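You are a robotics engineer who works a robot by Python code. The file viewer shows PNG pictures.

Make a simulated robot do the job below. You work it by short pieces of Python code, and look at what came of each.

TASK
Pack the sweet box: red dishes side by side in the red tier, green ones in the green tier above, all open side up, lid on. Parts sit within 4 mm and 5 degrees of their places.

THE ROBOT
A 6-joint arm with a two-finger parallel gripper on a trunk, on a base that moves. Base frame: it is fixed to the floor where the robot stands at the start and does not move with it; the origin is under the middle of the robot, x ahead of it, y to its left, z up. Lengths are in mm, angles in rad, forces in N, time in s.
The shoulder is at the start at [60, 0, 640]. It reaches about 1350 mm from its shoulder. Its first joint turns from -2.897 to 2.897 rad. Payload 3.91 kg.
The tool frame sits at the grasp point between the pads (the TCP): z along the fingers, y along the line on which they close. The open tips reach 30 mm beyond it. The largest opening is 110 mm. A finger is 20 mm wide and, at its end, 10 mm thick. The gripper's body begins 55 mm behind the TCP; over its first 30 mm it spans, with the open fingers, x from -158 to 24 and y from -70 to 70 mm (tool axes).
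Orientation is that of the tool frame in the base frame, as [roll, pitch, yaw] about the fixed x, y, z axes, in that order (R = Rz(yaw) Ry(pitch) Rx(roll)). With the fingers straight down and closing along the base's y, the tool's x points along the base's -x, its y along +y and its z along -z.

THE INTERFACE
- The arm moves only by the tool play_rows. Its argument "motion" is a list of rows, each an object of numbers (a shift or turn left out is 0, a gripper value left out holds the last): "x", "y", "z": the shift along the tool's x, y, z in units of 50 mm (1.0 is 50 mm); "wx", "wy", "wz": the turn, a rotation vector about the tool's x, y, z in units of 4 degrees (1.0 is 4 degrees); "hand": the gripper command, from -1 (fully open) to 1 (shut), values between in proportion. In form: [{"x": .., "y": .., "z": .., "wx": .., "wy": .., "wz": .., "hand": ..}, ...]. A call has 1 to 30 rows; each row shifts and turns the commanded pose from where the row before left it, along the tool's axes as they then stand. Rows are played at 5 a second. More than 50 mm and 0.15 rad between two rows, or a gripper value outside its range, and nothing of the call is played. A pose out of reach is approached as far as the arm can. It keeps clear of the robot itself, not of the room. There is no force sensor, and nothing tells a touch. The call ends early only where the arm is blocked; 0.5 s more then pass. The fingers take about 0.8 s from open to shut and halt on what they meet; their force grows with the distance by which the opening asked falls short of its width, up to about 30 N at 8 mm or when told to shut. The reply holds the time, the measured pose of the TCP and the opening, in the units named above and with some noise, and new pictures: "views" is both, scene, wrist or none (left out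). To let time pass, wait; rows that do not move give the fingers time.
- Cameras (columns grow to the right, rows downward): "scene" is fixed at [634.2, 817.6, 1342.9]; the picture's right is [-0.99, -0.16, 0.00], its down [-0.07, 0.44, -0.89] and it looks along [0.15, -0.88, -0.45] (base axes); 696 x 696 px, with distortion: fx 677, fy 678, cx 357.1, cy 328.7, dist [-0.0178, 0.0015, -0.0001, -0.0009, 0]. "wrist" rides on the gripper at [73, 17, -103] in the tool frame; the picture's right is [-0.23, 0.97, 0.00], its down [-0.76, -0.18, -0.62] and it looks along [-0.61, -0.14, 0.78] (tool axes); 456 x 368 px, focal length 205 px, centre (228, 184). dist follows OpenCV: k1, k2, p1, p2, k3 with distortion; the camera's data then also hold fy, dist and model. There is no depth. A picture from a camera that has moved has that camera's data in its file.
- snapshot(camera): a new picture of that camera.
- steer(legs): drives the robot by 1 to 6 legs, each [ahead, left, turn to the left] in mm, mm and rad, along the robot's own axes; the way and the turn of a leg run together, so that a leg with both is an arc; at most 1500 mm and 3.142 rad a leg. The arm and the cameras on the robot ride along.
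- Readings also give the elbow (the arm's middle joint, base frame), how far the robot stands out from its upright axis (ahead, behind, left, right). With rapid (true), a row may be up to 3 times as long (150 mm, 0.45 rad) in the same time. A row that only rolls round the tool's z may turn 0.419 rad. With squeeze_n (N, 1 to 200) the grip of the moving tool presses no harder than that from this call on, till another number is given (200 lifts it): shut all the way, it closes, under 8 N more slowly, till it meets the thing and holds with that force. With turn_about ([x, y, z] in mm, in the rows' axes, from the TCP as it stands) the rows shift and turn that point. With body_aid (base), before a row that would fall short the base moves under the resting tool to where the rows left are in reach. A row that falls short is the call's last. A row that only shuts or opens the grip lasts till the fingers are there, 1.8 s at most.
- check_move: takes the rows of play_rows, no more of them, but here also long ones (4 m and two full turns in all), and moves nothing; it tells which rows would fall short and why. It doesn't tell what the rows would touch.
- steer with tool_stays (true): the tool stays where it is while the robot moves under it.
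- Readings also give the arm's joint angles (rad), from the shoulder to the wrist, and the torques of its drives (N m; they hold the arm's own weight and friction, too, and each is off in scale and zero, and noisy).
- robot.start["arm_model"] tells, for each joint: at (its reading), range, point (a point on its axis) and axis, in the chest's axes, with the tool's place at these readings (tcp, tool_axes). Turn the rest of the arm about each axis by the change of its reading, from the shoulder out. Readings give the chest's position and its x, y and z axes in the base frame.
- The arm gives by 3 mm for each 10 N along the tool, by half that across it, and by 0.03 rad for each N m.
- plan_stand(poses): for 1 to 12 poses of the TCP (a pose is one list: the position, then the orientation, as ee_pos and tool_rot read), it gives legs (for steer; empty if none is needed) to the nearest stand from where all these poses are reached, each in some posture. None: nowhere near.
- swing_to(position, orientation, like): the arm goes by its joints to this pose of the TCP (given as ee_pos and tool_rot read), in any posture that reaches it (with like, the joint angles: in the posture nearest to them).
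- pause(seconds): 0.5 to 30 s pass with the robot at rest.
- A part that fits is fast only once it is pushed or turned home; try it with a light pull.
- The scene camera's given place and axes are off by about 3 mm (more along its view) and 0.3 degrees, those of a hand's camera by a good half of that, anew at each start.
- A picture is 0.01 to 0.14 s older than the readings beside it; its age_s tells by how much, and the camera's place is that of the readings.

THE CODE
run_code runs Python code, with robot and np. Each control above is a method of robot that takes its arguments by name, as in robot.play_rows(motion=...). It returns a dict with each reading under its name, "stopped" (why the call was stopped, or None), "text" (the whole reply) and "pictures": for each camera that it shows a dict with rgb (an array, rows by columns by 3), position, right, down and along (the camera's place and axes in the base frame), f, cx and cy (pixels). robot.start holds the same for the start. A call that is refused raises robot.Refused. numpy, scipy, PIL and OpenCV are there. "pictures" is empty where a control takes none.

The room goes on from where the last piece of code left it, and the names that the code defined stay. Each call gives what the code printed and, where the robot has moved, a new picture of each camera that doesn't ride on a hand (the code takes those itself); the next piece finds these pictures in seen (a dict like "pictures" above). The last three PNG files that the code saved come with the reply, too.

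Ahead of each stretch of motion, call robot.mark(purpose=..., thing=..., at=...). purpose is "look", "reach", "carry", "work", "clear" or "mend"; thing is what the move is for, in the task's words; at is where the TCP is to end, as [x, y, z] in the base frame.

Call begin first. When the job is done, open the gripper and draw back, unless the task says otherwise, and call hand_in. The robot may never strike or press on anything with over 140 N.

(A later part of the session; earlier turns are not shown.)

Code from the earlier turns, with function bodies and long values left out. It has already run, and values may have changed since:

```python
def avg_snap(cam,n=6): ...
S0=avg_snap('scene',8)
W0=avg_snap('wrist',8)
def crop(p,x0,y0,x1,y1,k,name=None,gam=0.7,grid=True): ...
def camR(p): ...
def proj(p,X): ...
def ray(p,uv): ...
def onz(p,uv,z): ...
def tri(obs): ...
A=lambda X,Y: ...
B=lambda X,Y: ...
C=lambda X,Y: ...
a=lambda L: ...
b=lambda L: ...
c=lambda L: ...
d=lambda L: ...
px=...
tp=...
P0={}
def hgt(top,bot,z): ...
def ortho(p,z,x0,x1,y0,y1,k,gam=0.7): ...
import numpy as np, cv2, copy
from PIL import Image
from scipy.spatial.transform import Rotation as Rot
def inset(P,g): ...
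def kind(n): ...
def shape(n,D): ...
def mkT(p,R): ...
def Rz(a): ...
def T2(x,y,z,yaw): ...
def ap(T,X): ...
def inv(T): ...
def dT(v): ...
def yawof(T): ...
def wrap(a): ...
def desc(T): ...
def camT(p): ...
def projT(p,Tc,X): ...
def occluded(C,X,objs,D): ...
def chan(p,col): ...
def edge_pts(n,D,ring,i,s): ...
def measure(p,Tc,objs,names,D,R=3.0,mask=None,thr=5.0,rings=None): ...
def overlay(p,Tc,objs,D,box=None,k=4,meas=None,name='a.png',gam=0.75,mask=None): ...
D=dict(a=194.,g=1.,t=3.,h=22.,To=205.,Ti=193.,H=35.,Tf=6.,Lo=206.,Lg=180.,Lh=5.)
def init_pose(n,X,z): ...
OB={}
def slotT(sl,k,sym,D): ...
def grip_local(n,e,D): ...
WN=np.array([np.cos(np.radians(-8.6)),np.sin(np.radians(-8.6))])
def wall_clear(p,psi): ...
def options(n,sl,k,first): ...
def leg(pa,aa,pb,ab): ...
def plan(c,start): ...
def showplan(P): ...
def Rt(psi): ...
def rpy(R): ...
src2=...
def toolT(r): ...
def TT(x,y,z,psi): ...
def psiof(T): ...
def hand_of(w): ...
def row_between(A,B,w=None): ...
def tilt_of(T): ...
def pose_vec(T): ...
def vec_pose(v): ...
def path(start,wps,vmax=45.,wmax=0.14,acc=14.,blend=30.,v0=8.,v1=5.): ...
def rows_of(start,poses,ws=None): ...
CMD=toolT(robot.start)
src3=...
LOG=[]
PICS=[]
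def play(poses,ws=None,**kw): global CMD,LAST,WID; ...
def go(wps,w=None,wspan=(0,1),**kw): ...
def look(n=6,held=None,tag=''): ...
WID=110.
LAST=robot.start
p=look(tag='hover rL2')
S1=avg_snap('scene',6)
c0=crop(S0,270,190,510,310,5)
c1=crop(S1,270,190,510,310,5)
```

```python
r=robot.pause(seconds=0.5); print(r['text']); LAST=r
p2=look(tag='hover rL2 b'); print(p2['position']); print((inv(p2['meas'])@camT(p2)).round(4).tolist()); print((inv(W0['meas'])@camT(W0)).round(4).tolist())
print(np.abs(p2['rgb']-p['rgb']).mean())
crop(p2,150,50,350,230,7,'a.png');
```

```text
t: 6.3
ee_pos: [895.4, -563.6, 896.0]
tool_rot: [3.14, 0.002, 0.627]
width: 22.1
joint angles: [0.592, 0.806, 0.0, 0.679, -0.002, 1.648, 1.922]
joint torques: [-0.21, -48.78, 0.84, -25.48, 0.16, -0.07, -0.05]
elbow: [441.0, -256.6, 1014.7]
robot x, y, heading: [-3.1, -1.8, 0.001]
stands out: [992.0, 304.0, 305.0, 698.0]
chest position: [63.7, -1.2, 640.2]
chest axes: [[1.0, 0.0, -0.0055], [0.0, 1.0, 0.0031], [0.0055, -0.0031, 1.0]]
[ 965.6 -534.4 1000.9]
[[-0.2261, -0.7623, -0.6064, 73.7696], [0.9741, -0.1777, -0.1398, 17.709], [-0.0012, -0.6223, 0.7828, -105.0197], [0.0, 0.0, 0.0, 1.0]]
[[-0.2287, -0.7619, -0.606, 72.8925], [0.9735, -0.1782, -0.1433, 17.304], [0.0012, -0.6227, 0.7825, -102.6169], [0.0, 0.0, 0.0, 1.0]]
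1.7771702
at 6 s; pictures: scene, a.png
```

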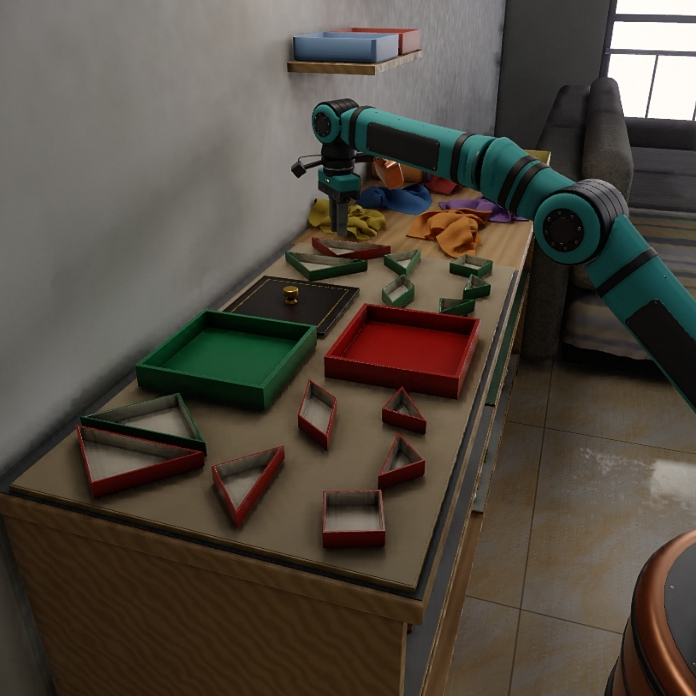

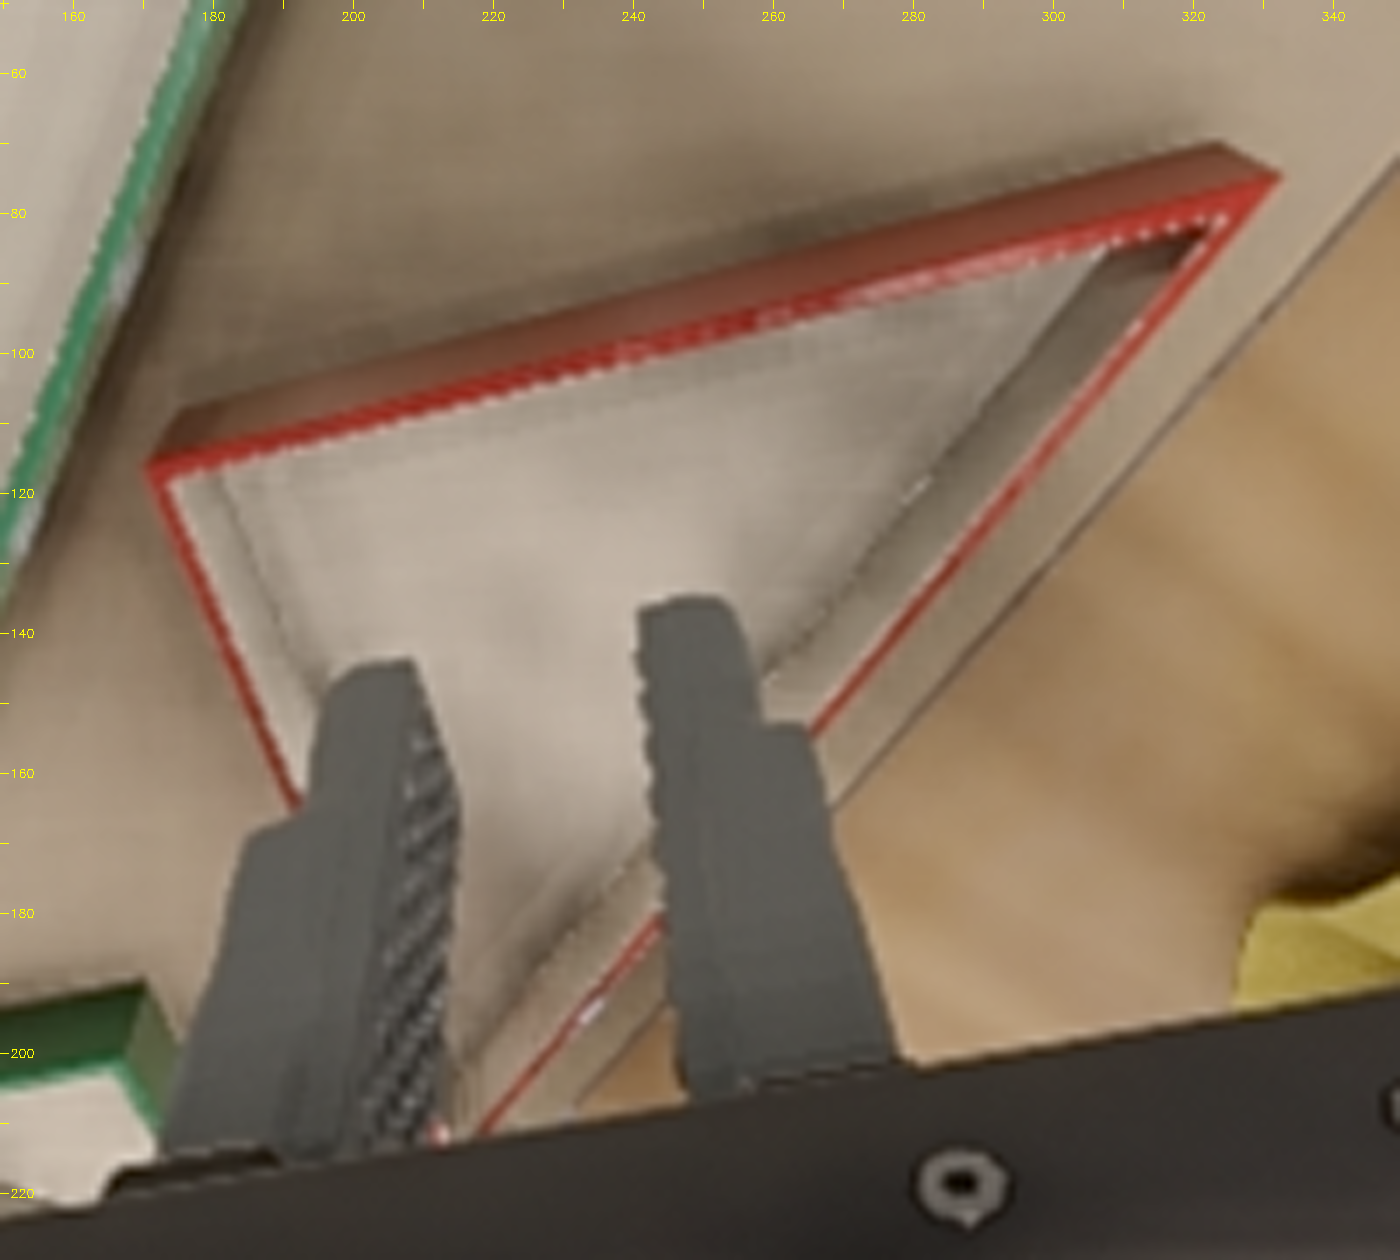

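```python
src4=r'''
MNOM=inv(W0['meas'])@camT(W0)
def grip_mask(p,grow=3):
    H,W=p['rgb'].shape[:2]; m=np.zeros((H,W),np.uint8); w=max(p['width'],2)/2; Tc=TOFF_INV@MNOM
    for s in(1,-1):
        for box in([(x,s*y,z) for x in(-10.5,10.5) for y in(w-0.5,w+11) for z in(30.5,-55)],
                   [(x,s*y,z) for x,y,z in[(a,b,9) for a in(-12,12) for b in(w,w+16)]+[(a,b,-55) for a in(-14,14) for b in(w,w+19)]]):
            cv2.fillConvexPoly(m,cv2.convexHull(np.round(projT(p,Tc,np.array(box,float))).astype(np.int32)),1)
    cv2.fillPoly(m,[np.array([(0,300),(52,278),(82,230),(160,216),(372,181),(395,181),(410,199),(412,238),(456,290),(456,368),(0,368)],np.int32)],1)
    return cv2.dilate(m,np.ones((2*grow+1,2*grow+1),np.uint8))>0
DK=['a','g','t','h','To','Ti','H','Lo']
PAR={};PRI={};INST={}
def addpar(k,sig,val=None):
    sig=np.array(sig,float); PAR[k]=np.zeros(len(sig)) if val is None else np.array(val,float); PRI[k]=(PAR[k].copy(),sig)
def newinst(n,T,typ='table',sig=None):
    k='%s#%d'%(n,len(INST)); T=T.copy()
    if typ!='held': T[2,3]-=PAR['zt'][0]
    INST[k]=dict(n=n,T=T,typ=typ)
    addpar(k,sig if sig is not None else {'table':[30,30,0.02,1e-4,1e-4,0.3],'free':[30,30,5,0.002,0.002,0.3],'held':[5,2,1.5,0.02,0.02,0.02]}[typ]); CUR[n]=k; return k
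def dims(): d=dict(D); d.update(zip(DK,PAR['dim'])); return d
def cam_of(p):
    if p.get('dist') is not None: return camT(p)@dT(PAR['scene']) if 'T0' not in p else p['T0']@dT(PAR['scene'])
    B=p['T0']; v=PAR[p['key']]; tcp=(B@inv(MNOM))[:3,3]; R=Rot.from_rotvec(v[3:]).as_matrix()
    return mkT(tcp+v[:3]+R@(B[:3,3]-tcp),R@B[:3,:3])@dT(PAR['mount'])
def vtool(p): return cam_of(p)@inv(MNOM)
def fingers(p): return vtool(p)@TOFF
def inst_T(k,p=None):
    I=INST[k]; v=PAR[k]
    if I['typ']=='held': return vtool(p)@I['T']@dT(v)
    T=mkT(I['T'][:3,3]+v[:3]+[0,0,PAR['zt'][0]],Rot.from_rotvec(v[3:]).as_matrix()@I['T'][:3,:3])
    if I.get('on'): T[2,3]+=PAR[I['on']][0]
    return T
def objs_of(p): return {n:inst_T(k,p) for n,k in p['inst'].items()}
def register(p,sig=(0.8,0.8,0.8,0.002,0.002,0.002)):
    p['inst']=dict(CUR); p['T0']=camT(p)
    if p.get('dist') is None:
        p['key']='pic%d'%len(PAR); addpar(p['key'],sig); p['mask']=grip_mask(p)
    return p
def remeasure(p,R,names=None,**kw):
    O=objs_of(p); p['ms']=measure(p,cam_of(p),O,[n for n in(names or O) if n in O and n not in p.get('skip',())],dims(),R=R,mask=p.get('mask'),**kw)
def resid(p,m):
    X=ap(inst_T(p['inst'][m['n']],p),edge_pts(m['n'],dims(),m['ring'],m['i'],m['s']))
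    r=((projT(p,cam_of(p),X)-m['m'])*m['nn']).sum(1)
    return r if m['lum'] else r+PAR['bias'][(0 if m['n'][0] in 'rR' else 1)+(2 if p.get('dist') is not None else 0)]
def solve(pics,free,it=3,c=0.5,verbose=False):
    free=[k for k in dict.fromkeys(free)]; ix={};n=0
    for k in free: ix[k]=np.arange(n,n+len(PAR[k])); n+=len(PAR[k])
    for _ in range(it):
        Hh=np.zeros((n,n)); g=np.zeros(n); rr=[]
        for k in free:
            mu,sg=PRI[k]; Hh[ix[k],ix[k]]+=1/sg**2; g[ix[k]]+=(PAR[k]-mu)/sg**2
        for p in pics:
            sc=p.get('dist') is not None
            for m in p['ms']:
                ik=p['inst'][m['n']]
                ks=[k for k in(['scene'] if sc else ['mount',p['key']])+['zt','dim','bias',ik,INST[ik].get('on')] if k in ix]
                r=resid(p,m); rr.append(r)
                if not ks: continue
                J=[]
                for k in ks:
                    for j in range(len(PAR[k])):
                        h=1e-5; PAR[k][j]+=h; J.append((resid(p,m)-r)/h); PAR[k][j]-=h
                J=np.array(J).T; w=m['w']**2/(1+(r/c)**2)/0.3**2/(1+len(r)/6.)*p.get('wt',1); ii=np.concatenate([ix[k] for k in ks])
                Hh[np.ix_(ii,ii)]+=J.T@(J*w[:,None]); g[ii]+=J.T@(w*r)
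        dx=-np.linalg.solve(Hh,g)
        for k in free: PAR[k]+=dx[ix[k]]
    sd=np.sqrt(np.diag(np.linalg.inv(Hh))); rr=np.concatenate(rr)
    if verbose: print('n',len(rr),'med|r| %.2f'%np.median(abs(rr)),'frac>1 %.2f'%(abs(rr)>1).mean())
    return {k:sd[ix[k]] for k in free}
def fit(pics,free,Rs=(4,2,1.5),names=None,**kw):
    for R in Rs:
        for p in pics: remeasure(p,R,names,**kw)
        sd=solve(pics,free,it=3,c=max(0.4,R/3),verbose=(R==Rs[-1]))
    return sd
def show(p,box=None,k=3,name='a.png',meas=True):
    if box is None and p.get('dist') is None: box=(0,0,456,250)
    return overlay(p,cam_of(p),objs_of(p),dims(),box,k,p.get('ms') if meas else None,name,mask=p.get('mask'))
def seen_insts(pics): return list({p['inst'][m['n']] for p in pics for m in p['ms']})
'''
open('ba.py','w').write(src4); exec(src4)
TOFF=np.eye(4); TOFF_INV=np.eye(4)
for pp,w in((W0,110),(p2,22.1)):
    print(projT(pp,MNOM,[(10,-w/2,30),(10,w/2,30),(-10,-w/2,30),(-10,w/2,30)]))
def fing_ov(pp,box,k):
    c=crop(pp,*box,k); w=pp['width']/2; Tc=TOFF_INV@MNOM
    for s in(1,-1):
        for a,b in [((10,w,30),(10,w,-40)),((-10,w,30),(-10,w,-40)),((10,w,30),(-10,w,30)),((10,w,30),(10,w+10,30)),((10,w+10,30),(10,w+10,10))]:
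            u=(projT(pp,Tc,np.array([a,b])*[1,s,1])-box[:2])*k
            cv2.line(c,tuple(u[0].astype(int).tolist()),tuple(u[1].astype(int).tolist()),(255,255,0),1)
    return c
Image.fromarray(np.hstack([fing_ov(W0,(100,110,180,220),8),fing_ov(W0,(290,110,370,220),8)])).save('a.png')
Image.fromarray(fing_ov(p2,(160,120,290,220),9)).save('b.png')
```

```text
[[152.71 154.66]
 [305.03 121.8 ]
 [163.98 175.85]
 [305.06 147.91]]
[[209.62 142.38]
 [240.14 135.8 ]
 [216.97 165.35]
 [245.25 159.76]]
at 6 s; pictures: a.png, b.png
```

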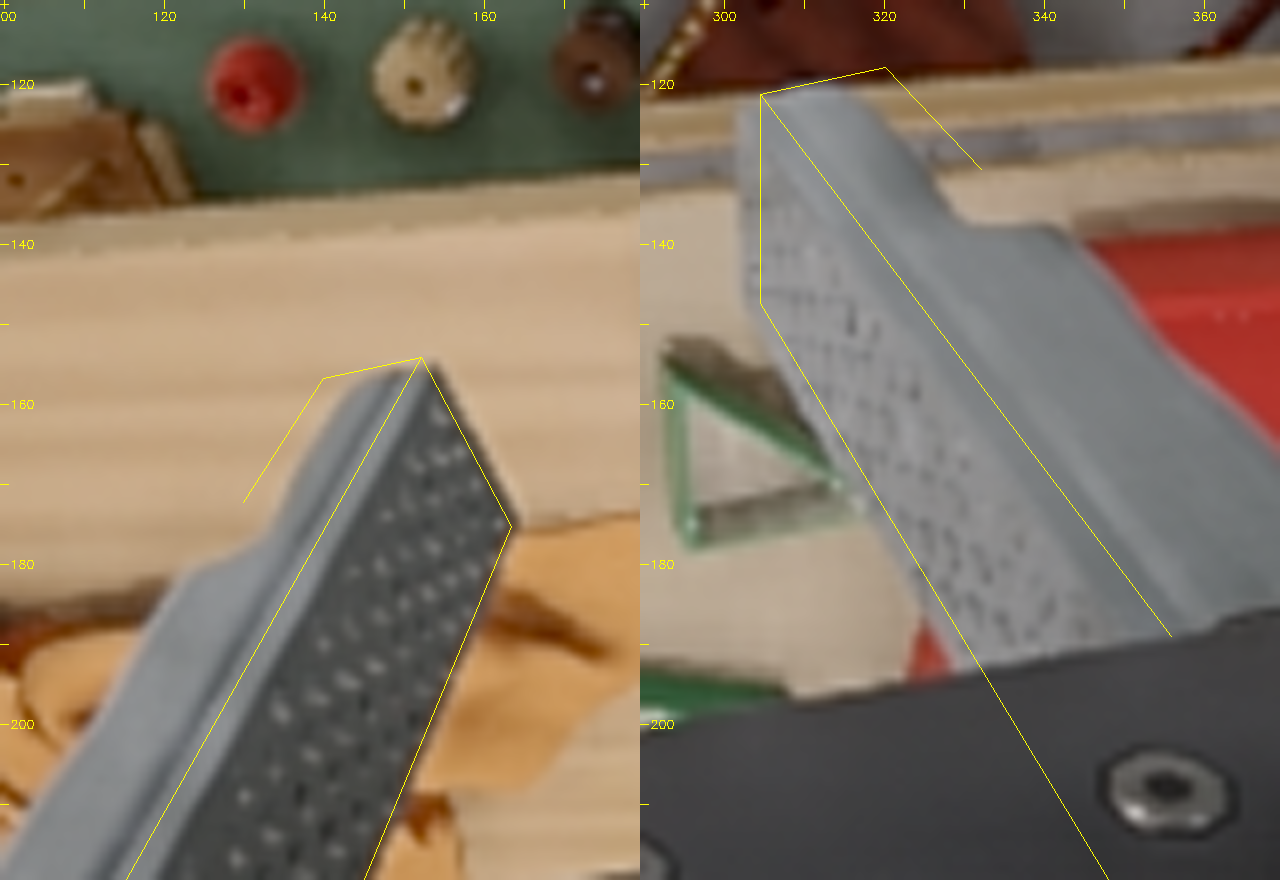

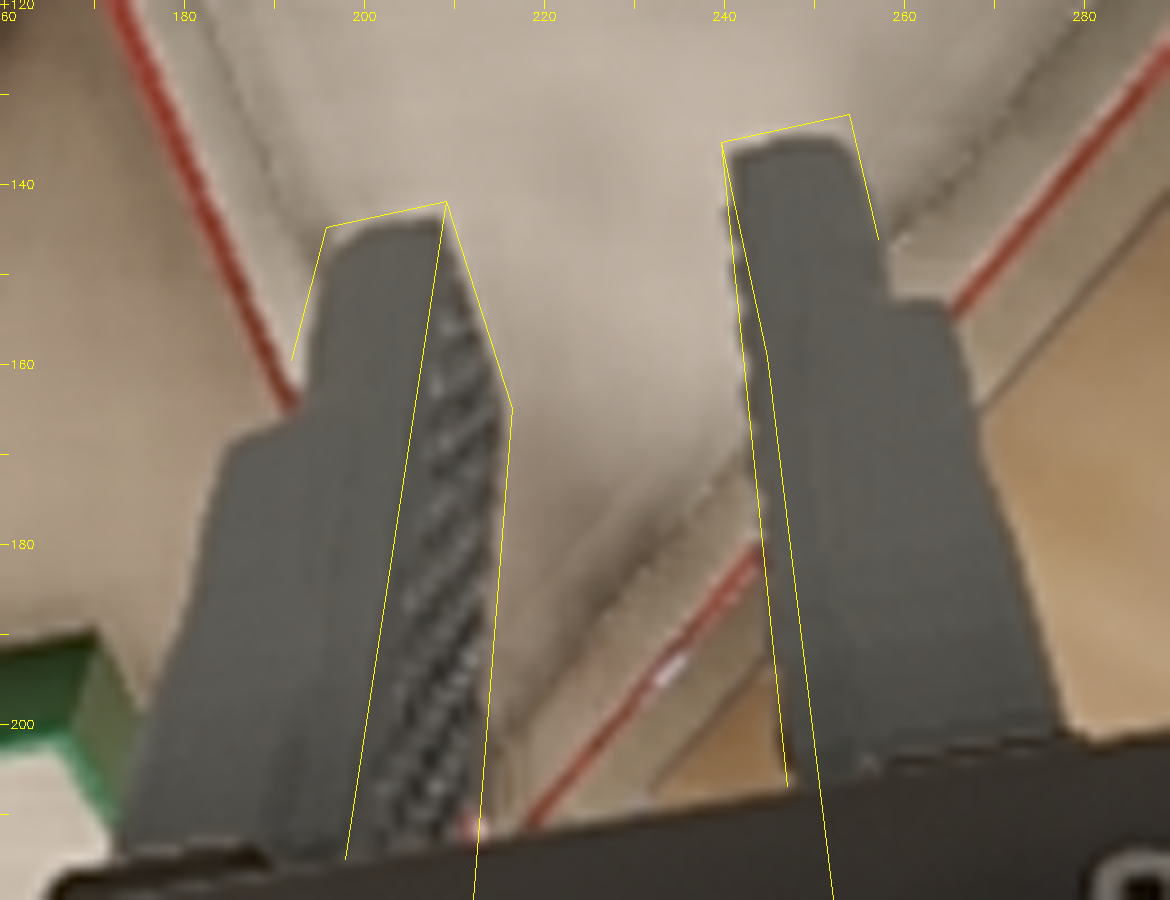

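```python
PAR.clear();PRI.clear();INST.clear();CUR={}
addpar('zt',[5],[808]); addpar('dim',[3,0.7,0.7,1.5,3,3,2,3],[194,1,3,22,205,193,35,206]); addpar('bias',[0.3]*4)
addpar('mount',[2,2,2,.003,.003,.003]); addpar('scene',[3,3,5,.005,.005,.005])
for n,T in OB.items():
    T=T.copy()
    if n=='RT': T[2,3]=808
    newinst(n,T,'free' if n=='GT' else 'table')
register(S0); register(W0)
# shifted dish from the hand picture
X=onz(p2,[(150+143/7,50+463/7),(150+1282/7,50+176/7)],830)[:,:2]; print(X,np.linalg.norm(X[1]-X[0]))
o,_,_=shape('rL2',D); th=np.arctan2(*(X[1]-X[0])[::-1])-np.arctan2(*(o[1]-o[2])[::-1]); t=X[0]-Rz(th)[:2,:2]@o[2]
newinst('rL2',T2(*t,808,th)); print(t,np.degrees(th))
print('green corners from hand',onz(p2,[(404/3,507/3),(82/3,6/3)],830), P0['gL2'])
register(p2); S1['skip']=(); register(S1)
Image.fromarray(np.vstack([show(W0,(180,100,456,250),4,None),show(p2,(0,0,276,250),4,None)])).save('a.png')
```

```text
[[ 888.85 -514.73]
 [ 966.83 -620.02]] 131.02295043531683
[ 879.53 -577.29] -8.476001224149694
green corners from hand [[ 821.76 -493.85  830.  ]
 [ 925.52 -416.34  830.  ]] [[ 935.22 -418.99]
 [ 828.95 -495.66]
 [1014.78 -527.81]]
at 6 s; pictures: a.png
```

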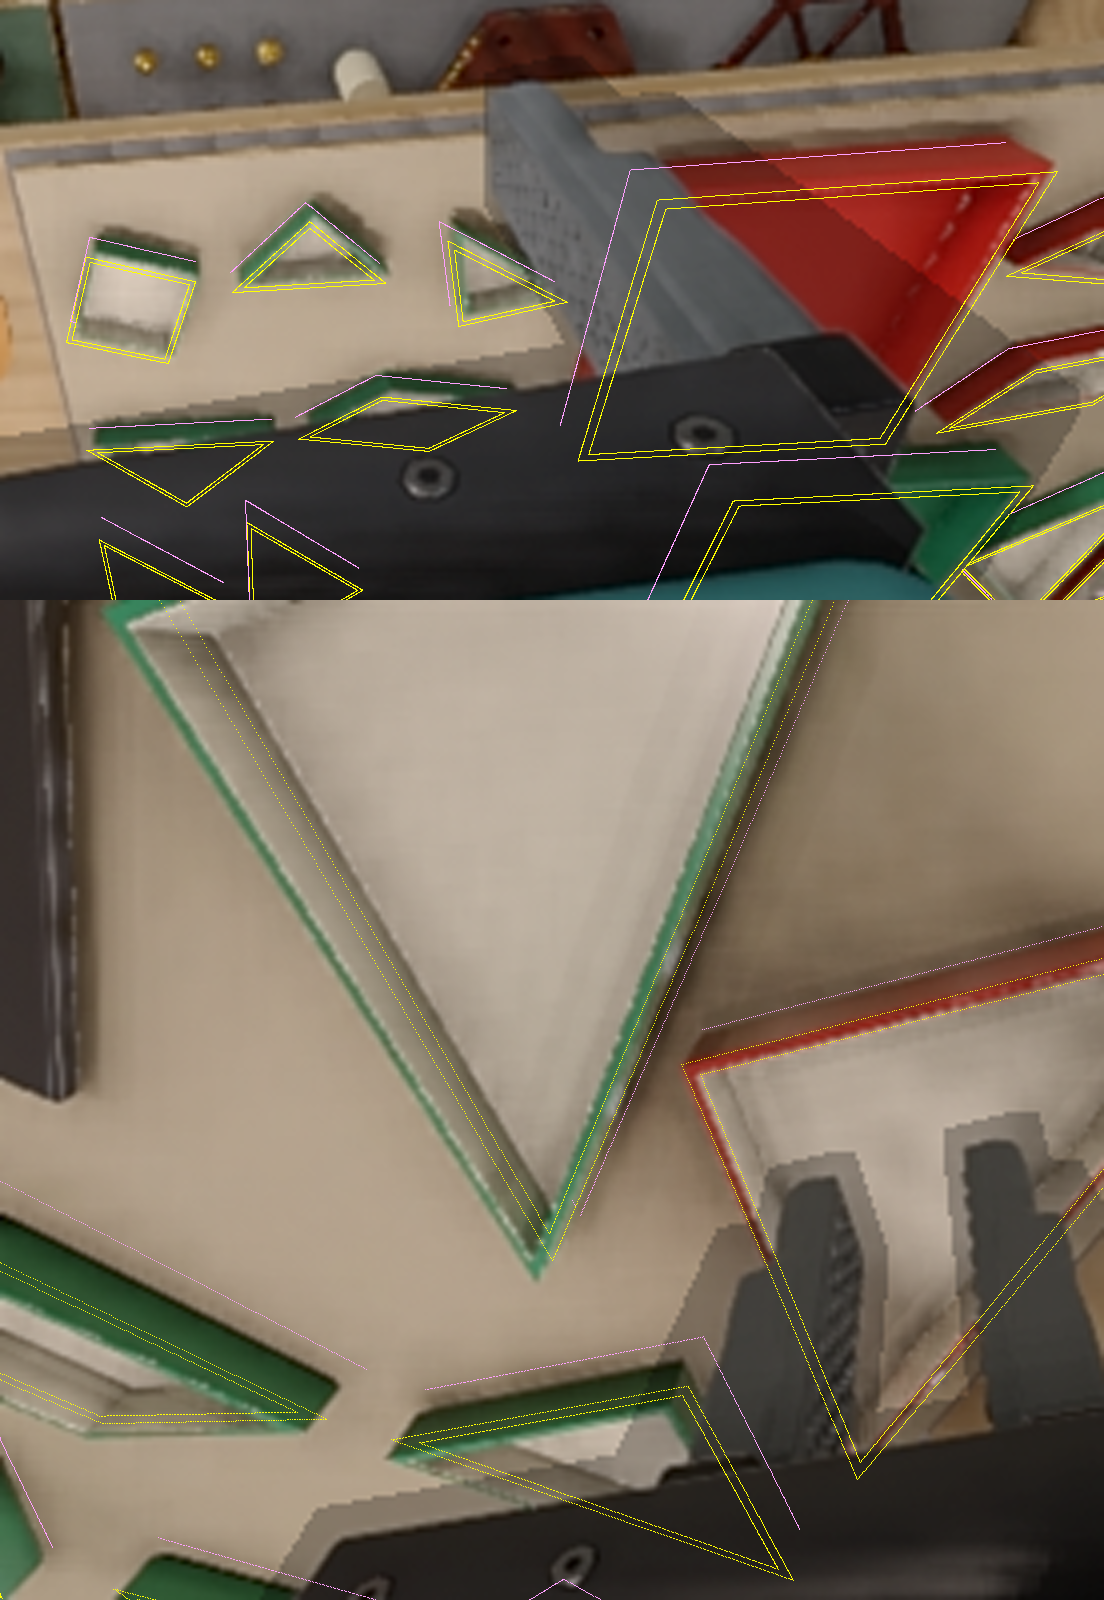

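```python
for n in ['gL2','gM','gP']: PAR[CUR[n]][:2]+=[-8,2]
for n in ['gQ','gS1','gS2']: PAR[CUR[n]][:2]+=[-3,2]
W0['skip']=('GT','gL1','rL1','rM','rP','rS1','rS2','rQ','gM','gP','gL2','rL2'); p2['skip']=('RT','GT','gS1','gS2','gQ')
fit([W0,p2],[CUR[n] for n in['gL2','gM','gP','gQ','gS1','gS2','rL2']],Rs=(5,3,2))
fit([S0],['scene'],Rs=(4,3,2),names=['gL2','gM','gP','gQ','gS1','gS2'])
print(PAR['scene'])
others=[n for n in CUR if n not in['gL2','gM','gP','gQ','gS1','gS2']]
fit([S0],[S0['inst'][n] for n in others],Rs=(4,3,2),names=others)
pics=[S0,W0,p2]; 
sd=fit(pics,['scene','mount','zt','dim','bias',W0['key'],p2['key']]+list(INST),Rs=(2,1.5,1.5))
np.set_printoptions(precision=3)
for k in ['scene','mount','zt','dim','bias',W0['key'],p2['key']]: print(k,PAR[k],sd[k])
for n,k in CUR.items(): print(n,desc(inst_T(k)),sd[k][:2])
show(p2); show(S0,(60,220,510,560),3,'b.png');
```

```text
n 794 med|r| 0.46 frac>1 0.22
n 273 med|r| 0.41 frac>1 0.20
[ 2.18 -1.51 15.1  -0.    0.01 -0.  ]
n 1223 med|r| 0.45 frac>1 0.29
n 2241 med|r| 0.21 frac>1 0.11
n 2183 med|r| 0.20 frac>1 0.09
scene [ 0.591  0.993  0.851 -0.002  0.005 -0.001] [2.492 2.026 3.908 0.001 0.002 0.002]
mount [-0.152 -0.72  -1.259  0.003  0.001  0.001] [1.151 1.369 1.53  0.002 0.002 0.002]
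zt [807.48] [1.856]
dim [188.088   0.053   2.488  21.82  205.071 190.671  34.172 206.   ] [1.346 0.212 0.205 0.386 0.866 0.851 0.64  3.   ]
bias [-0.189 -0.025 -0.076 -0.204] [0.12  0.095 0.079 0.07 ]
pic21 [-0.068 -0.068  0.231  0.001 -0.    -0.001] [0.786 0.786 0.749 0.002 0.002 0.002]
pic23 [ 0.174  0.011 -0.145  0.    -0.001  0.   ] [0.787 0.786 0.728 0.002 0.002 0.002]
gL1 [1018.98  119.36  807.48  172.12   -0.      0.  ] [1.738 2.143]
rL1 [1023.69  198.68  807.48   -8.65   -0.     -0.  ] [1.878 2.282]
rM [869.87 217.92 807.48 -53.57  -0.    -0.  ] [1.719 2.311]
rP [814.25  54.72 807.48   3.68  -0.    -0.  ] [1.986 2.273]
rS1 [ 694.14   38.77  807.48 -152.78   -0.      0.  ] [1.249 1.818]
rS2 [685.62 151.62 807.48  -8.73  -0.     0.  ] [1.362 2.051]
rQ [728.78 256.25 807.48 -33.42  -0.     0.  ] [1.513 2.268]
rL2 [ 880.84 -575.79  807.48   -8.55   -0.     -0.  ] [1.03  1.031]
gL2 [ 917.67 -475.51  807.48   -8.21   -0.      0.  ] [1.077 1.058]
gM [ 747.88 -525.52  807.48  -54.98    0.     -0.  ] [0.961 0.975]
gP [ 742.61 -364.24  807.48  -20.17   -0.     -0.  ] [0.919 1.04 ]
gQ [ 606.73 -522.72  807.48   17.74   -0.      0.  ] [0.949 0.974]
gS1 [ 597.95 -411.27  807.48   -9.11   -0.      0.  ] [0.928 1.04 ]
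gS2 [ 640.37 -305.75  807.48  135.95    0.      0.  ] [0.977 1.131]
RT [ 705.99 -140.34  807.48   -8.87   -0.     -0.  ] [1.012 1.712]
GT [971.46 -54.37 813.03  -8.82   0.01   0.02] [1.884 3.74 ]
at 6 s; pictures: a.png, b.png
```

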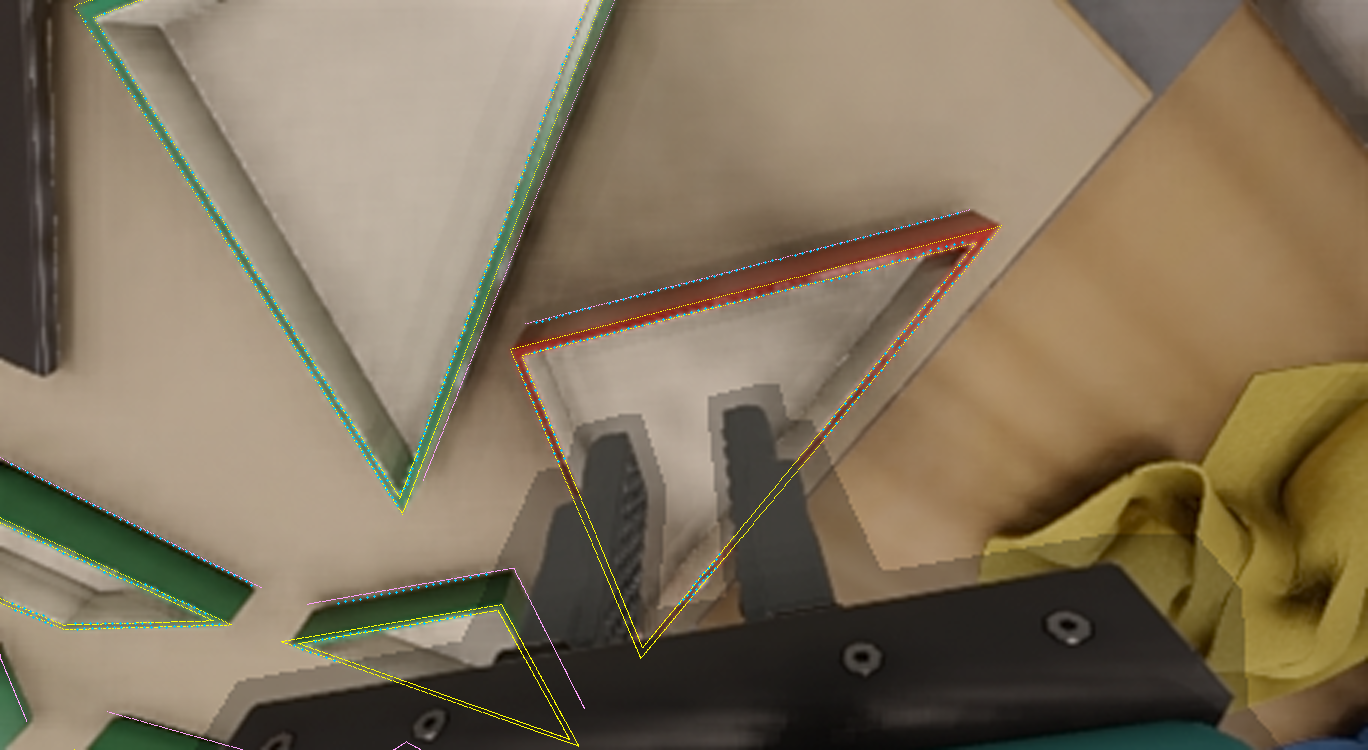

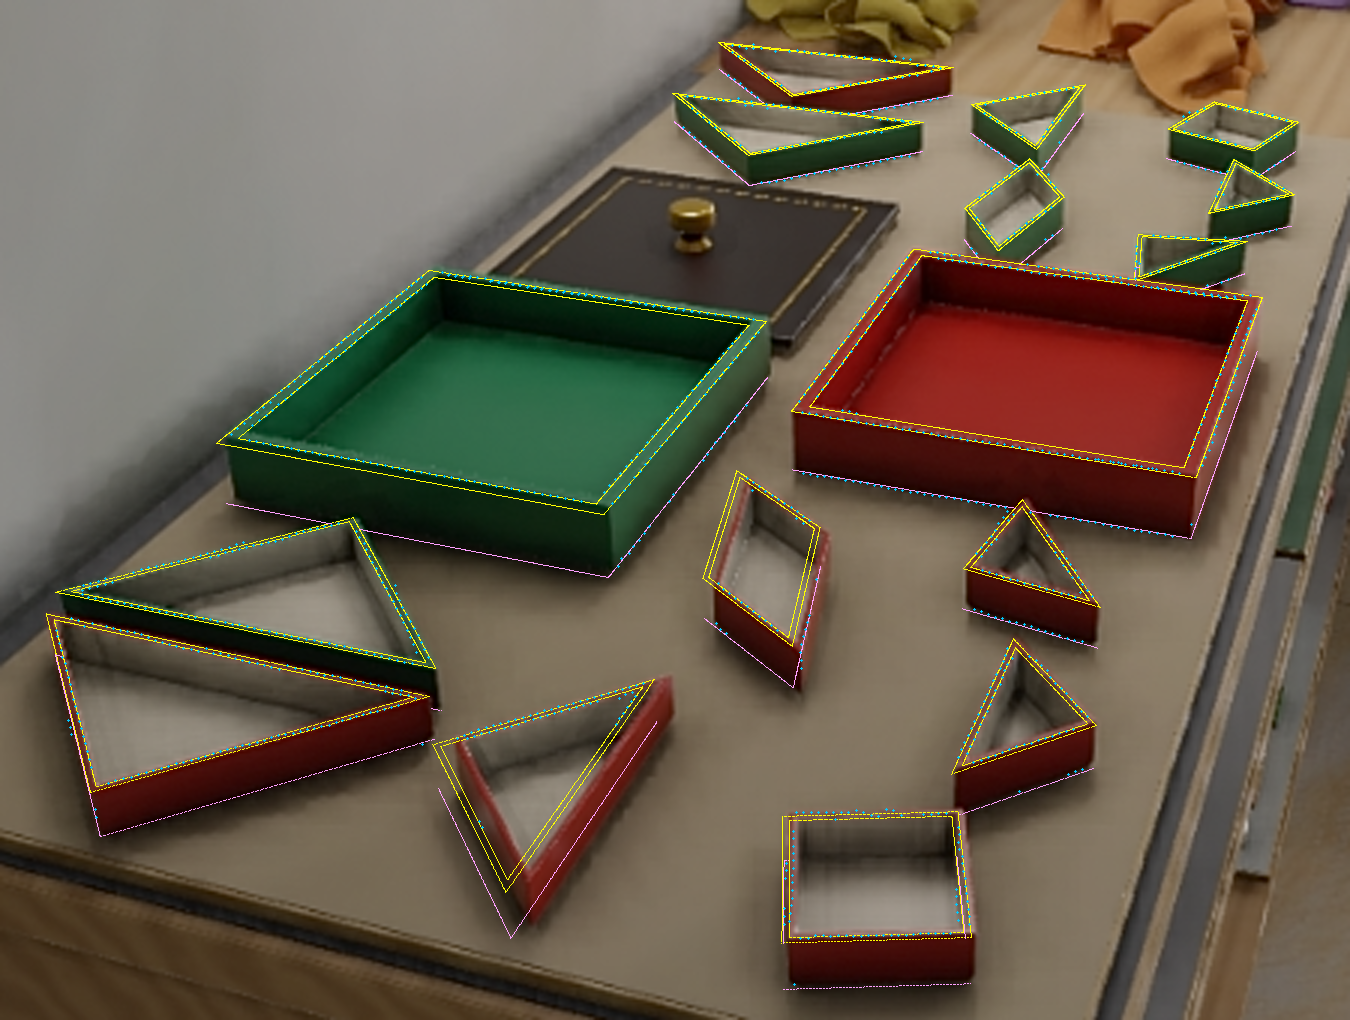

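```python
def camp(p):
    T=cam_of(p); q=dict(p); q.update(position=T[:3,3],right=T[:3,0],down=T[:3,1],along=T[:3,2]); return q
def setinst(k,T):
    T=T.copy()
    if INST[k]['typ']!='held': T[2,3]-=PAR['zt'][0]
    INST[k]['T']=T; PAR[k][:]=0
D.update(dims()); zt=PAR['zt'][0]
for n in ['rM','rP','rS1','rS2','rQ','rL1','gL1']:
    setinst(CUR[n],init_pose(n,onz(camp(S0),px[n],zt+22)[:,:2],zt)[1])
setinst(CUR['GT'],init_pose('GT',onz(camp(S0),tp['GT'],zt+39)[:,:2],zt+5)[1])
sd=fit(pics,['scene','mount','zt','dim','bias',W0['key'],p2['key']]+list(INST),Rs=(1.5,1.2,1.2))
for k in ['scene','mount','zt','dim','bias',W0['key'],p2['key']]: print(k,PAR[k],sd[k])
for n,k in CUR.items(): print(n,desc(inst_T(k)),sd[k][:2])
show(S0,(60,220,510,560),3,'b.png');
```

```text
n 2152 med|r| 0.17 frac>1 0.01
n 2144 med|r| 0.17 frac>1 0.01
scene [ 0.917  2.107  1.453 -0.     0.005 -0.001] [2.497 2.038 3.93  0.001 0.002 0.002]
mount [ 0.162 -0.443 -1.543  0.003  0.001  0.001] [1.158 1.372 1.532 0.002 0.002 0.002]
zt [808.047] [1.859]
dim [188.917   0.248   2.485  21.84  204.939 190.231  34.201 206.   ] [1.347 0.213 0.201 0.388 0.864 0.843 0.661 3.   ]
bias [-0.183 -0.022 -0.042 -0.176] [0.119 0.095 0.078 0.072]
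pic21 [-0.066 -0.043  0.243  0.001 -0.    -0.001] [0.786 0.786 0.752 0.002 0.002 0.002]
pic23 [ 0.175 -0.017 -0.094  0.    -0.001  0.   ] [0.787 0.787 0.73  0.002 0.002 0.002]
gL1 [1018.66  119.62  808.05  172.03   -0.      0.  ] [1.743 2.151]
rL1 [1023.1   199.05  808.05   -8.57   -0.     -0.  ] [1.877 2.291]
rM [863.06 213.27 808.05 -53.86  -0.    -0.  ] [1.562 2.227]
rP [808.72  59.98 808.05   3.2    0.    -0.  ] [1.286 1.889]
rS1 [ 694.14   39.47  808.05 -152.75   -0.      0.  ] [1.256 1.834]
rS2 [685.69 152.35 808.05  -8.68  -0.     0.  ] [1.367 2.067]
rQ [727.42 256.57 808.05 -34.99   0.     0.  ] [1.516 2.279]
rL2 [ 880.94 -576.09  808.05   -8.55   -0.     -0.  ] [1.034 1.039]
gL2 [ 917.73 -475.89  808.05   -8.22   -0.      0.  ] [1.082 1.059]
gM [ 748.05 -525.74  808.05  -54.89    0.     -0.  ] [0.969 0.983]
gP [ 742.72 -364.37  808.05  -20.39   -0.      0.  ] [0.927 1.037]
gQ [ 606.75 -522.53  808.05   17.98   -0.      0.  ] [0.959 0.983]
gS1 [ 597.87 -411.03  808.05   -9.8    -0.      0.  ] [0.945 1.054]
gS2 [ 640.49 -305.57  808.05  135.93    0.      0.  ] [0.993 1.142]
RT [ 705.96 -140.24  808.05   -8.81   -0.     -0.  ] [1.015 1.732]
GT [970.54 -61.17 813.18  -8.71  -0.02  -0.03] [1.912 3.736]
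at 6 s; pictures: b.png
```

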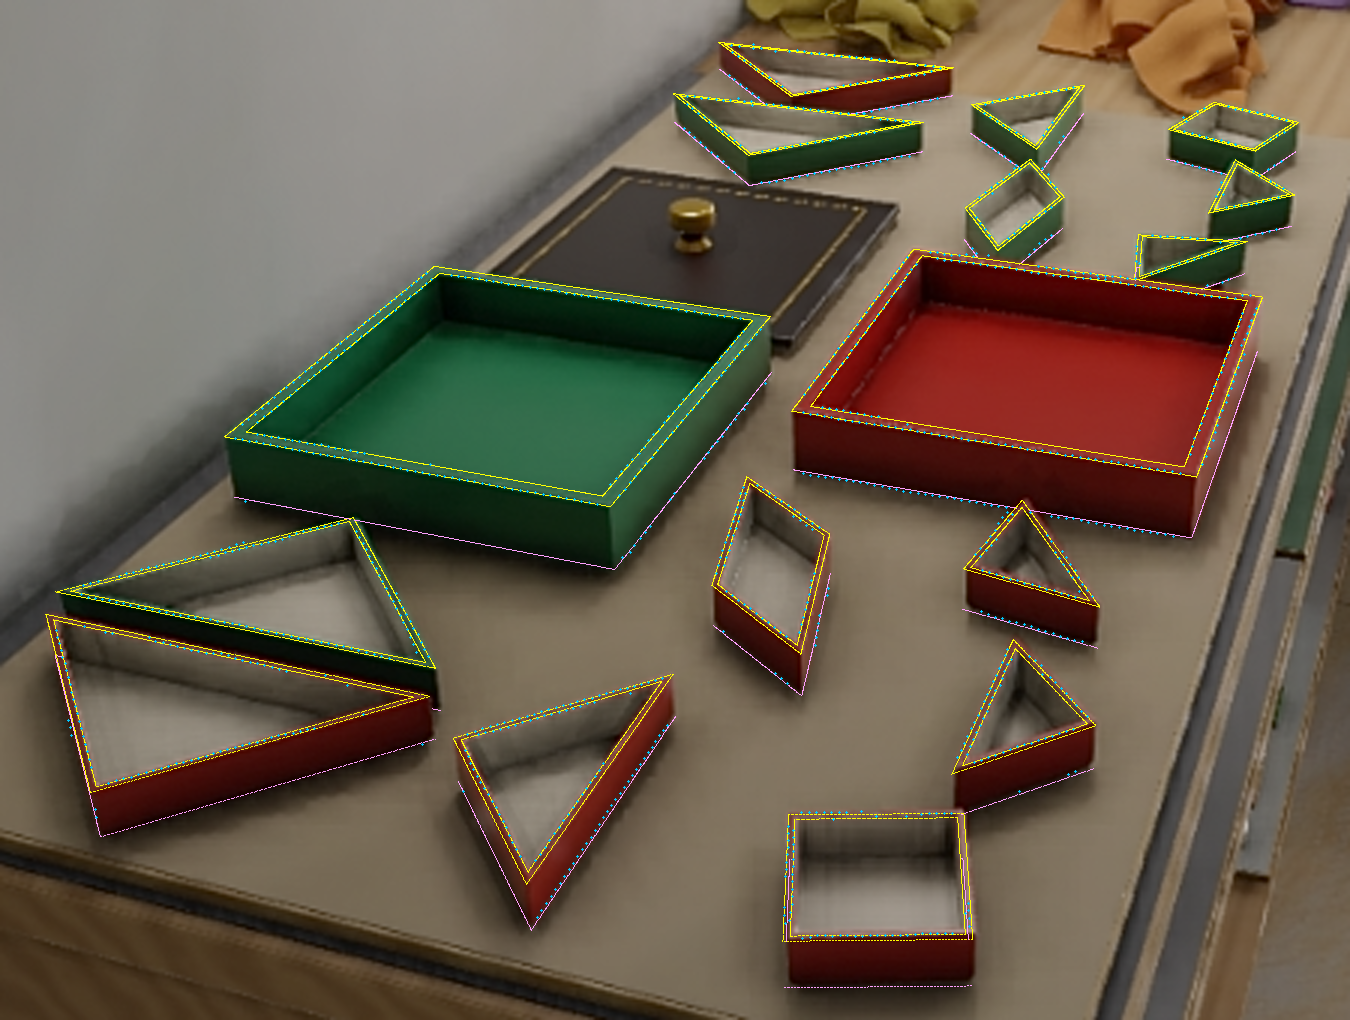

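```python
D.update(dims()); TOFF=mkT([0,0,1.5],np.eye(3)); TOFF_INV=inv(TOFF)
def grasp_pose(n,e,psi_near,depth=15,ds=0.):
    T=inst_T(CUR[n]); g,al=grip_local(n,e,D); g=g+ds*np.array([np.cos(al),np.sin(al)]); h=shape(n,D)[2]
    q=ap(T,[*g,h-depth+30])[0]; a=yawof(T)+al; a=psi_near+(a-psi_near+np.pi/2)%np.pi-np.pi/2
    return TT(*q,a)
def up(T,dz): T=T.copy(); T[2,3]+=dz; return T
def cmd_for(F,p):
    # command that brings the fingers to F, given where picture p saw them under its command
    d=pose_vec(F)-pose_vec(fingers(p)); d[3]=wrap(d[3]); v=pose_vec(p['cmd'])+d; v[4:]=0; return vec_pose(v)
def shut():
    r=play([CMD],[0.]); return r
G=grasp_pose('rL2',2,np.radians(-144)); C=cmd_for(G,p2); print(pose_vec(G),pose_vec(C),pose_vec(fingers(p2)))
robot.mark(purpose='reach',thing='large red dish',at=C[:3,3].round().tolist())
go([up(C,32),C],blend=14,vmax=30,acc=8,v1=3)
p=register(look(tag='at rL2 open')); fit([p],[p['key']],Rs=(3,1.5),names=['rL2','gL2','gM'])
print(PAR[p['key']],'fingers vs goal',(inv(G)@fingers(p))[:3,3], inv(p['meas'])@camT(p)[:,3])
show(p); pA=p
```

```text
[ 855.369 -541.474  844.887   -2.505    0.       0.       0.   ] [ 853.021 -540.977  842.394   -2.507    0.       0.       0.   ] [ 898.348 -563.497  897.493   -2.512   -0.005   -0.005   -0.   ]
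t 8.1 rows 7 pos [852.3, -541.2, 845.3] psi -143.67 err [-0.72 -0.22  2.91] [-0.04 -0.11 -0.01] w 22.2 tq [-0.13, -44.1, 0.94, -24.08, 0.11, -0.05, -0.01]
n 788 med|r| 0.23 frac>1 0.08
[ 0.288 -0.544  0.606 -0.001 -0.001 -0.   ] fingers vs goal [-0.99  -1.018 -0.326] [  72.958   16.77  -102.646    1.   ]
at 8 s; pictures: scene, a.png
```

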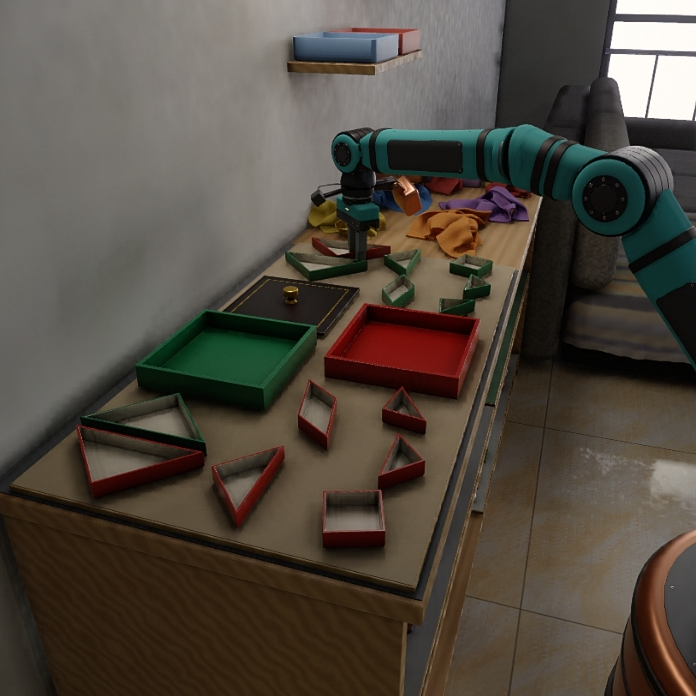

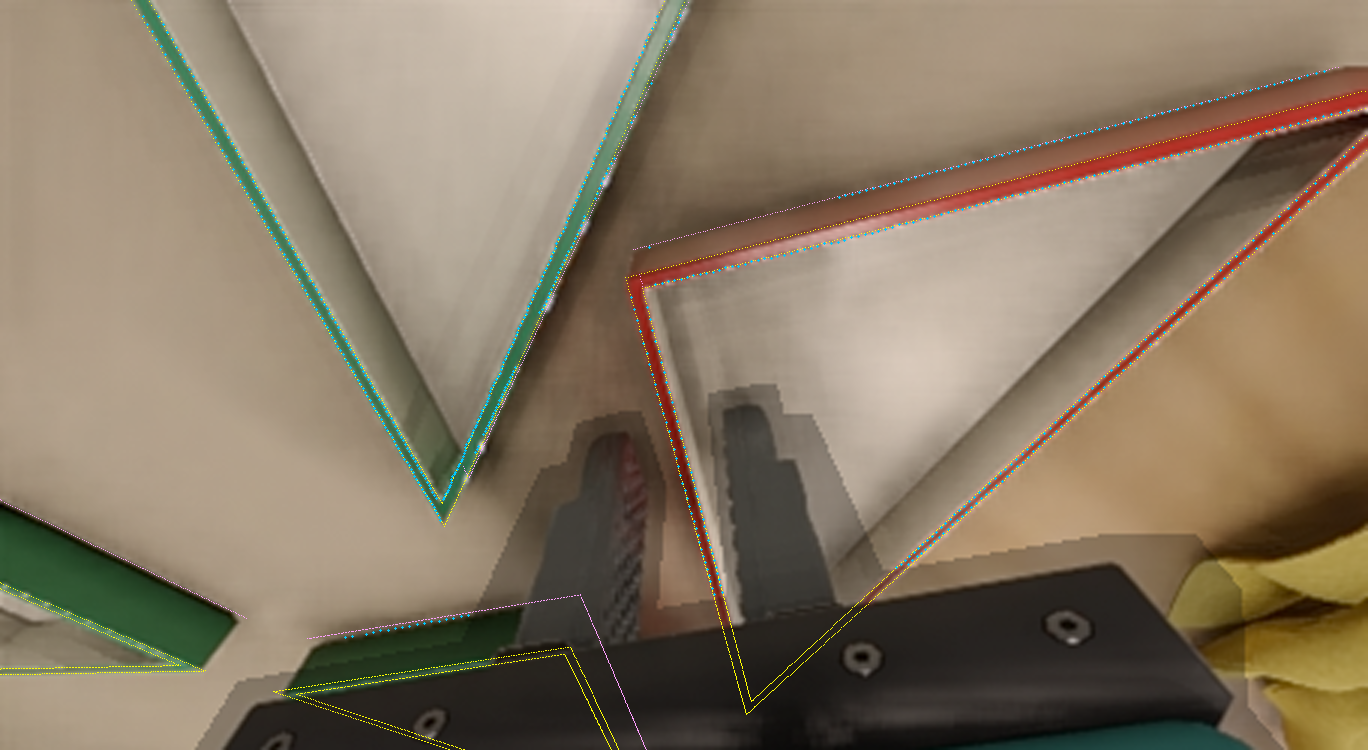

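```python
shut()
p=look(tag='rL2 shut'); Tw=inst_T(CUR['rL2']); register(p); fit([p],[p['key']],Rs=(3,1.5),names=['gL2','gM'])
k=newinst('rL2',inv(vtool(p))@Tw,'held'); p['inst']['rL2']=k
sd=fit([p],[k,p['key']],Rs=(3,1.5,1.2),names=['rL2','gL2','gM']); print(PAR[k],sd[k]); pB=p
def held_report(n,e,p):
    T=inv(fingers(p))@inst_T(p['inst'][n],p); g,al=grip_local(n,e,D); h=shape(n,D)[2]
    q=ap(T,[*g,h])[0]; dv=T[:3,:3]@[np.cos(al),np.sin(al),0]
    print('rim point in finger frame',q.round(2),'depth %.1f'%(30-q[2]),'wall yaw %.2f'%np.degrees(np.arctan(dv[1]/dv[0])),'tilt',np.degrees(T[:2,2]).round(2))
held_report('rL2',2,p); show(p)
for n,kk in CUR.items():
    if n!='rL2': OB[n]=inst_T(kk)
OB['rL2']=Tw
WD=WN@[1139,48]
import inspect
def options(n,sl,k,first,base=None):
    K=kind(n); res=[]
    for sym in {'Q':[0,1,2,3],'P':[0,2]}.get(K,[0]):
        Ts=OB['RT']@slotT(sl,k,sym,D)
        es={'L1':[1,2] if first else [1],'L2':[1,2] if first else [2],'M':[1],'P':[(3-1-sym)%4],'Sa':[0],'Sb':[2],'Q':[0,1,2,3]}[sl]
        for e in es:
            g,al=grip_local(n,e,D)
            for fl in(0,1):
                p0=ap(OB[n],[*g,0])[0]; p1=ap(Ts,[*g,0])[0]
                a0=wrap(yawof(OB[n])+al+fl*np.pi); a1=wrap(yawof(Ts)+al+fl*np.pi)
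                if max(abs(a0-np.arctan2(p0[1],p0[0]-60)),abs(a1-np.arctan2(p1[1],p1[0]-60)))>2.85: continue
                if wall_clear(p0,a0)<40: continue
                if n=='rL2' and (not first or e!=2 or fl!=0): continue
                res.append(dict(n=n,sl=sl,sym=sym,e=e,fl=fl,p0=p0,p1=p1,a0=a0,a1=a1,wc=wall_clear(p0,a0)))
    return res
PR=plan('r',(CMD[:3,3],psiof(CMD)))
for k in range(4):
    q=[p for p in PR if p[1]==k]
    if q: showplan(q[0])
```

```text
t 8.7 rows 1 pos [852.1, -541.3, 845.4] psi -143.67 err [-0.92 -0.32  3.01] [-0.04 -0.03 -0.02] w 2.4 tq [-0.02, -43.04, 0.92, -24.24, 0.24, 0.17, -0.01]
n 433 med|r| 0.31 frac>1 0.17
n 687 med|r| 0.22 frac>1 0.00
[-1.652  1.517 -0.338  0.011 -0.004 -0.   ] [0.194 0.423 0.582 0.015 0.006 0.004]
rim point in finger frame [ 1.14 -0.95 15.06] depth 14.9 wall yaw 0.07 tilt [-0.47  0.52]
cost 188.1 k 0
   rL2 L1 sym 0 e 2 fl 0 [ 855. -541.] -144 -> [ 671. -168.] -144 wall 90
   rL1 L2 sym 0 e 2 fl 0 [998. 234.] -144 -> [ 678. -105.] 126 wall 65
   rM M sym 0 e 1 fl 1 [843. 216.] 81 -> [ 761. -100.] 126 wall 248
   rP P sym 0 e 2 fl 1 [787.  59.] 93 -> [ 750. -171.] 81 wall 277
   rS1 Sa sym 0 e 0 fl 0 [700.  59.] 162 -> [684. -72.] 36 wall 334
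   rS2 Sb sym 0 e 2 fl 1 [673. 169.] 36 -> [ 725. -128.] 36 wall 349
   rQ Q sym 0 e 0 fl 0 [733. 225.] 10 -> [ 732. -119.] 36 wall 270
cost 175.2 k 1
   rL2 L1 sym 0 e 2 fl 0 [ 855. -541.] -144 -> [ 733. -175.] -54 wall 90
   rL1 L2 sym 0 e 2 fl 0 [998. 234.] -144 -> [ 671. -168.] -144 wall 65
   rM M sym 0 e 1 fl 0 [843. 216.] -99 -> [666. -85.] 36 wall 248
   rS1 Sa sym 0 e 0 fl 1 [700.  59.] -18 -> [ 638. -163.] -54 wall 275
   rP P sym 0 e 2 fl 0 [787.  59.] -87 -> [737. -96.] -9 wall 273
   rS2 Sb sym 0 e 2 fl 1 [673. 169.] 36 -> [ 694. -121.] 126 wall 349
   rQ Q sym 3 e 1 fl 0 [759. 262.] 100 -> [ 685. -114.] 126 wall 334
cost 208.3 k 2
   rL2 L1 sym 0 e 2 fl 0 [ 855. -541.] -144 -> [ 741. -113.] 36 wall 90
   rL1 L2 sym 0 e 2 fl 0 [998. 234.] -144 -> [ 733. -175.] -54 wall 65
   rM M sym 0 e 1 fl 1 [843. 216.] 81 -> [ 651. -181.] -54 wall 248
   rS2 Sa sym 0 e 0 fl 0 [669. 140.] -54 -> [ 728. -208.] -144 wall 349
   rP P sym 2 e 0 fl 1 [831.  61.] -87 -> [ 661. -109.] -99 wall 230
   rS1 Sb sym 0 e 2 fl 1 [714.  33.] -108 -> [ 687. -152.] -144 wall 345
   rQ Q sym 2 e 1 fl 1 [759. 262.] -80 -> [ 724. -168.] -54 wall 329
cost 235.7 k 3
   rL2 L1 sym 0 e 2 fl 0 [ 855. -541.] -144 -> [ 678. -105.] 126 wall 90
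   rL1 L2 sym 0 e 2 fl 0 [998. 234.] -144 -> [ 741. -113.] 36 wall 65
   rM M sym 0 e 1 fl 1 [843. 216.] 81 -> [ 746. -195.] 36 wall 248
   rP P sym 0 e 2 fl 1 [787.  59.] 93 -> [ 675. -185.] -9 wall 277
   rS2 Sa sym 0 e 0 fl 0 [669. 140.] -54 -> [ 774. -118.] -54 wall 349
   rS1 Sb sym 0 e 2 fl 1 [714.  33.] -108 -> [ 718. -159.] -54 wall 345
   rQ Q sym 1 e 1 fl 1 [759. 262.] -80 -> [ 778. -129.] -54 wall 329
at 9 s; pictures: scene, a.png
```

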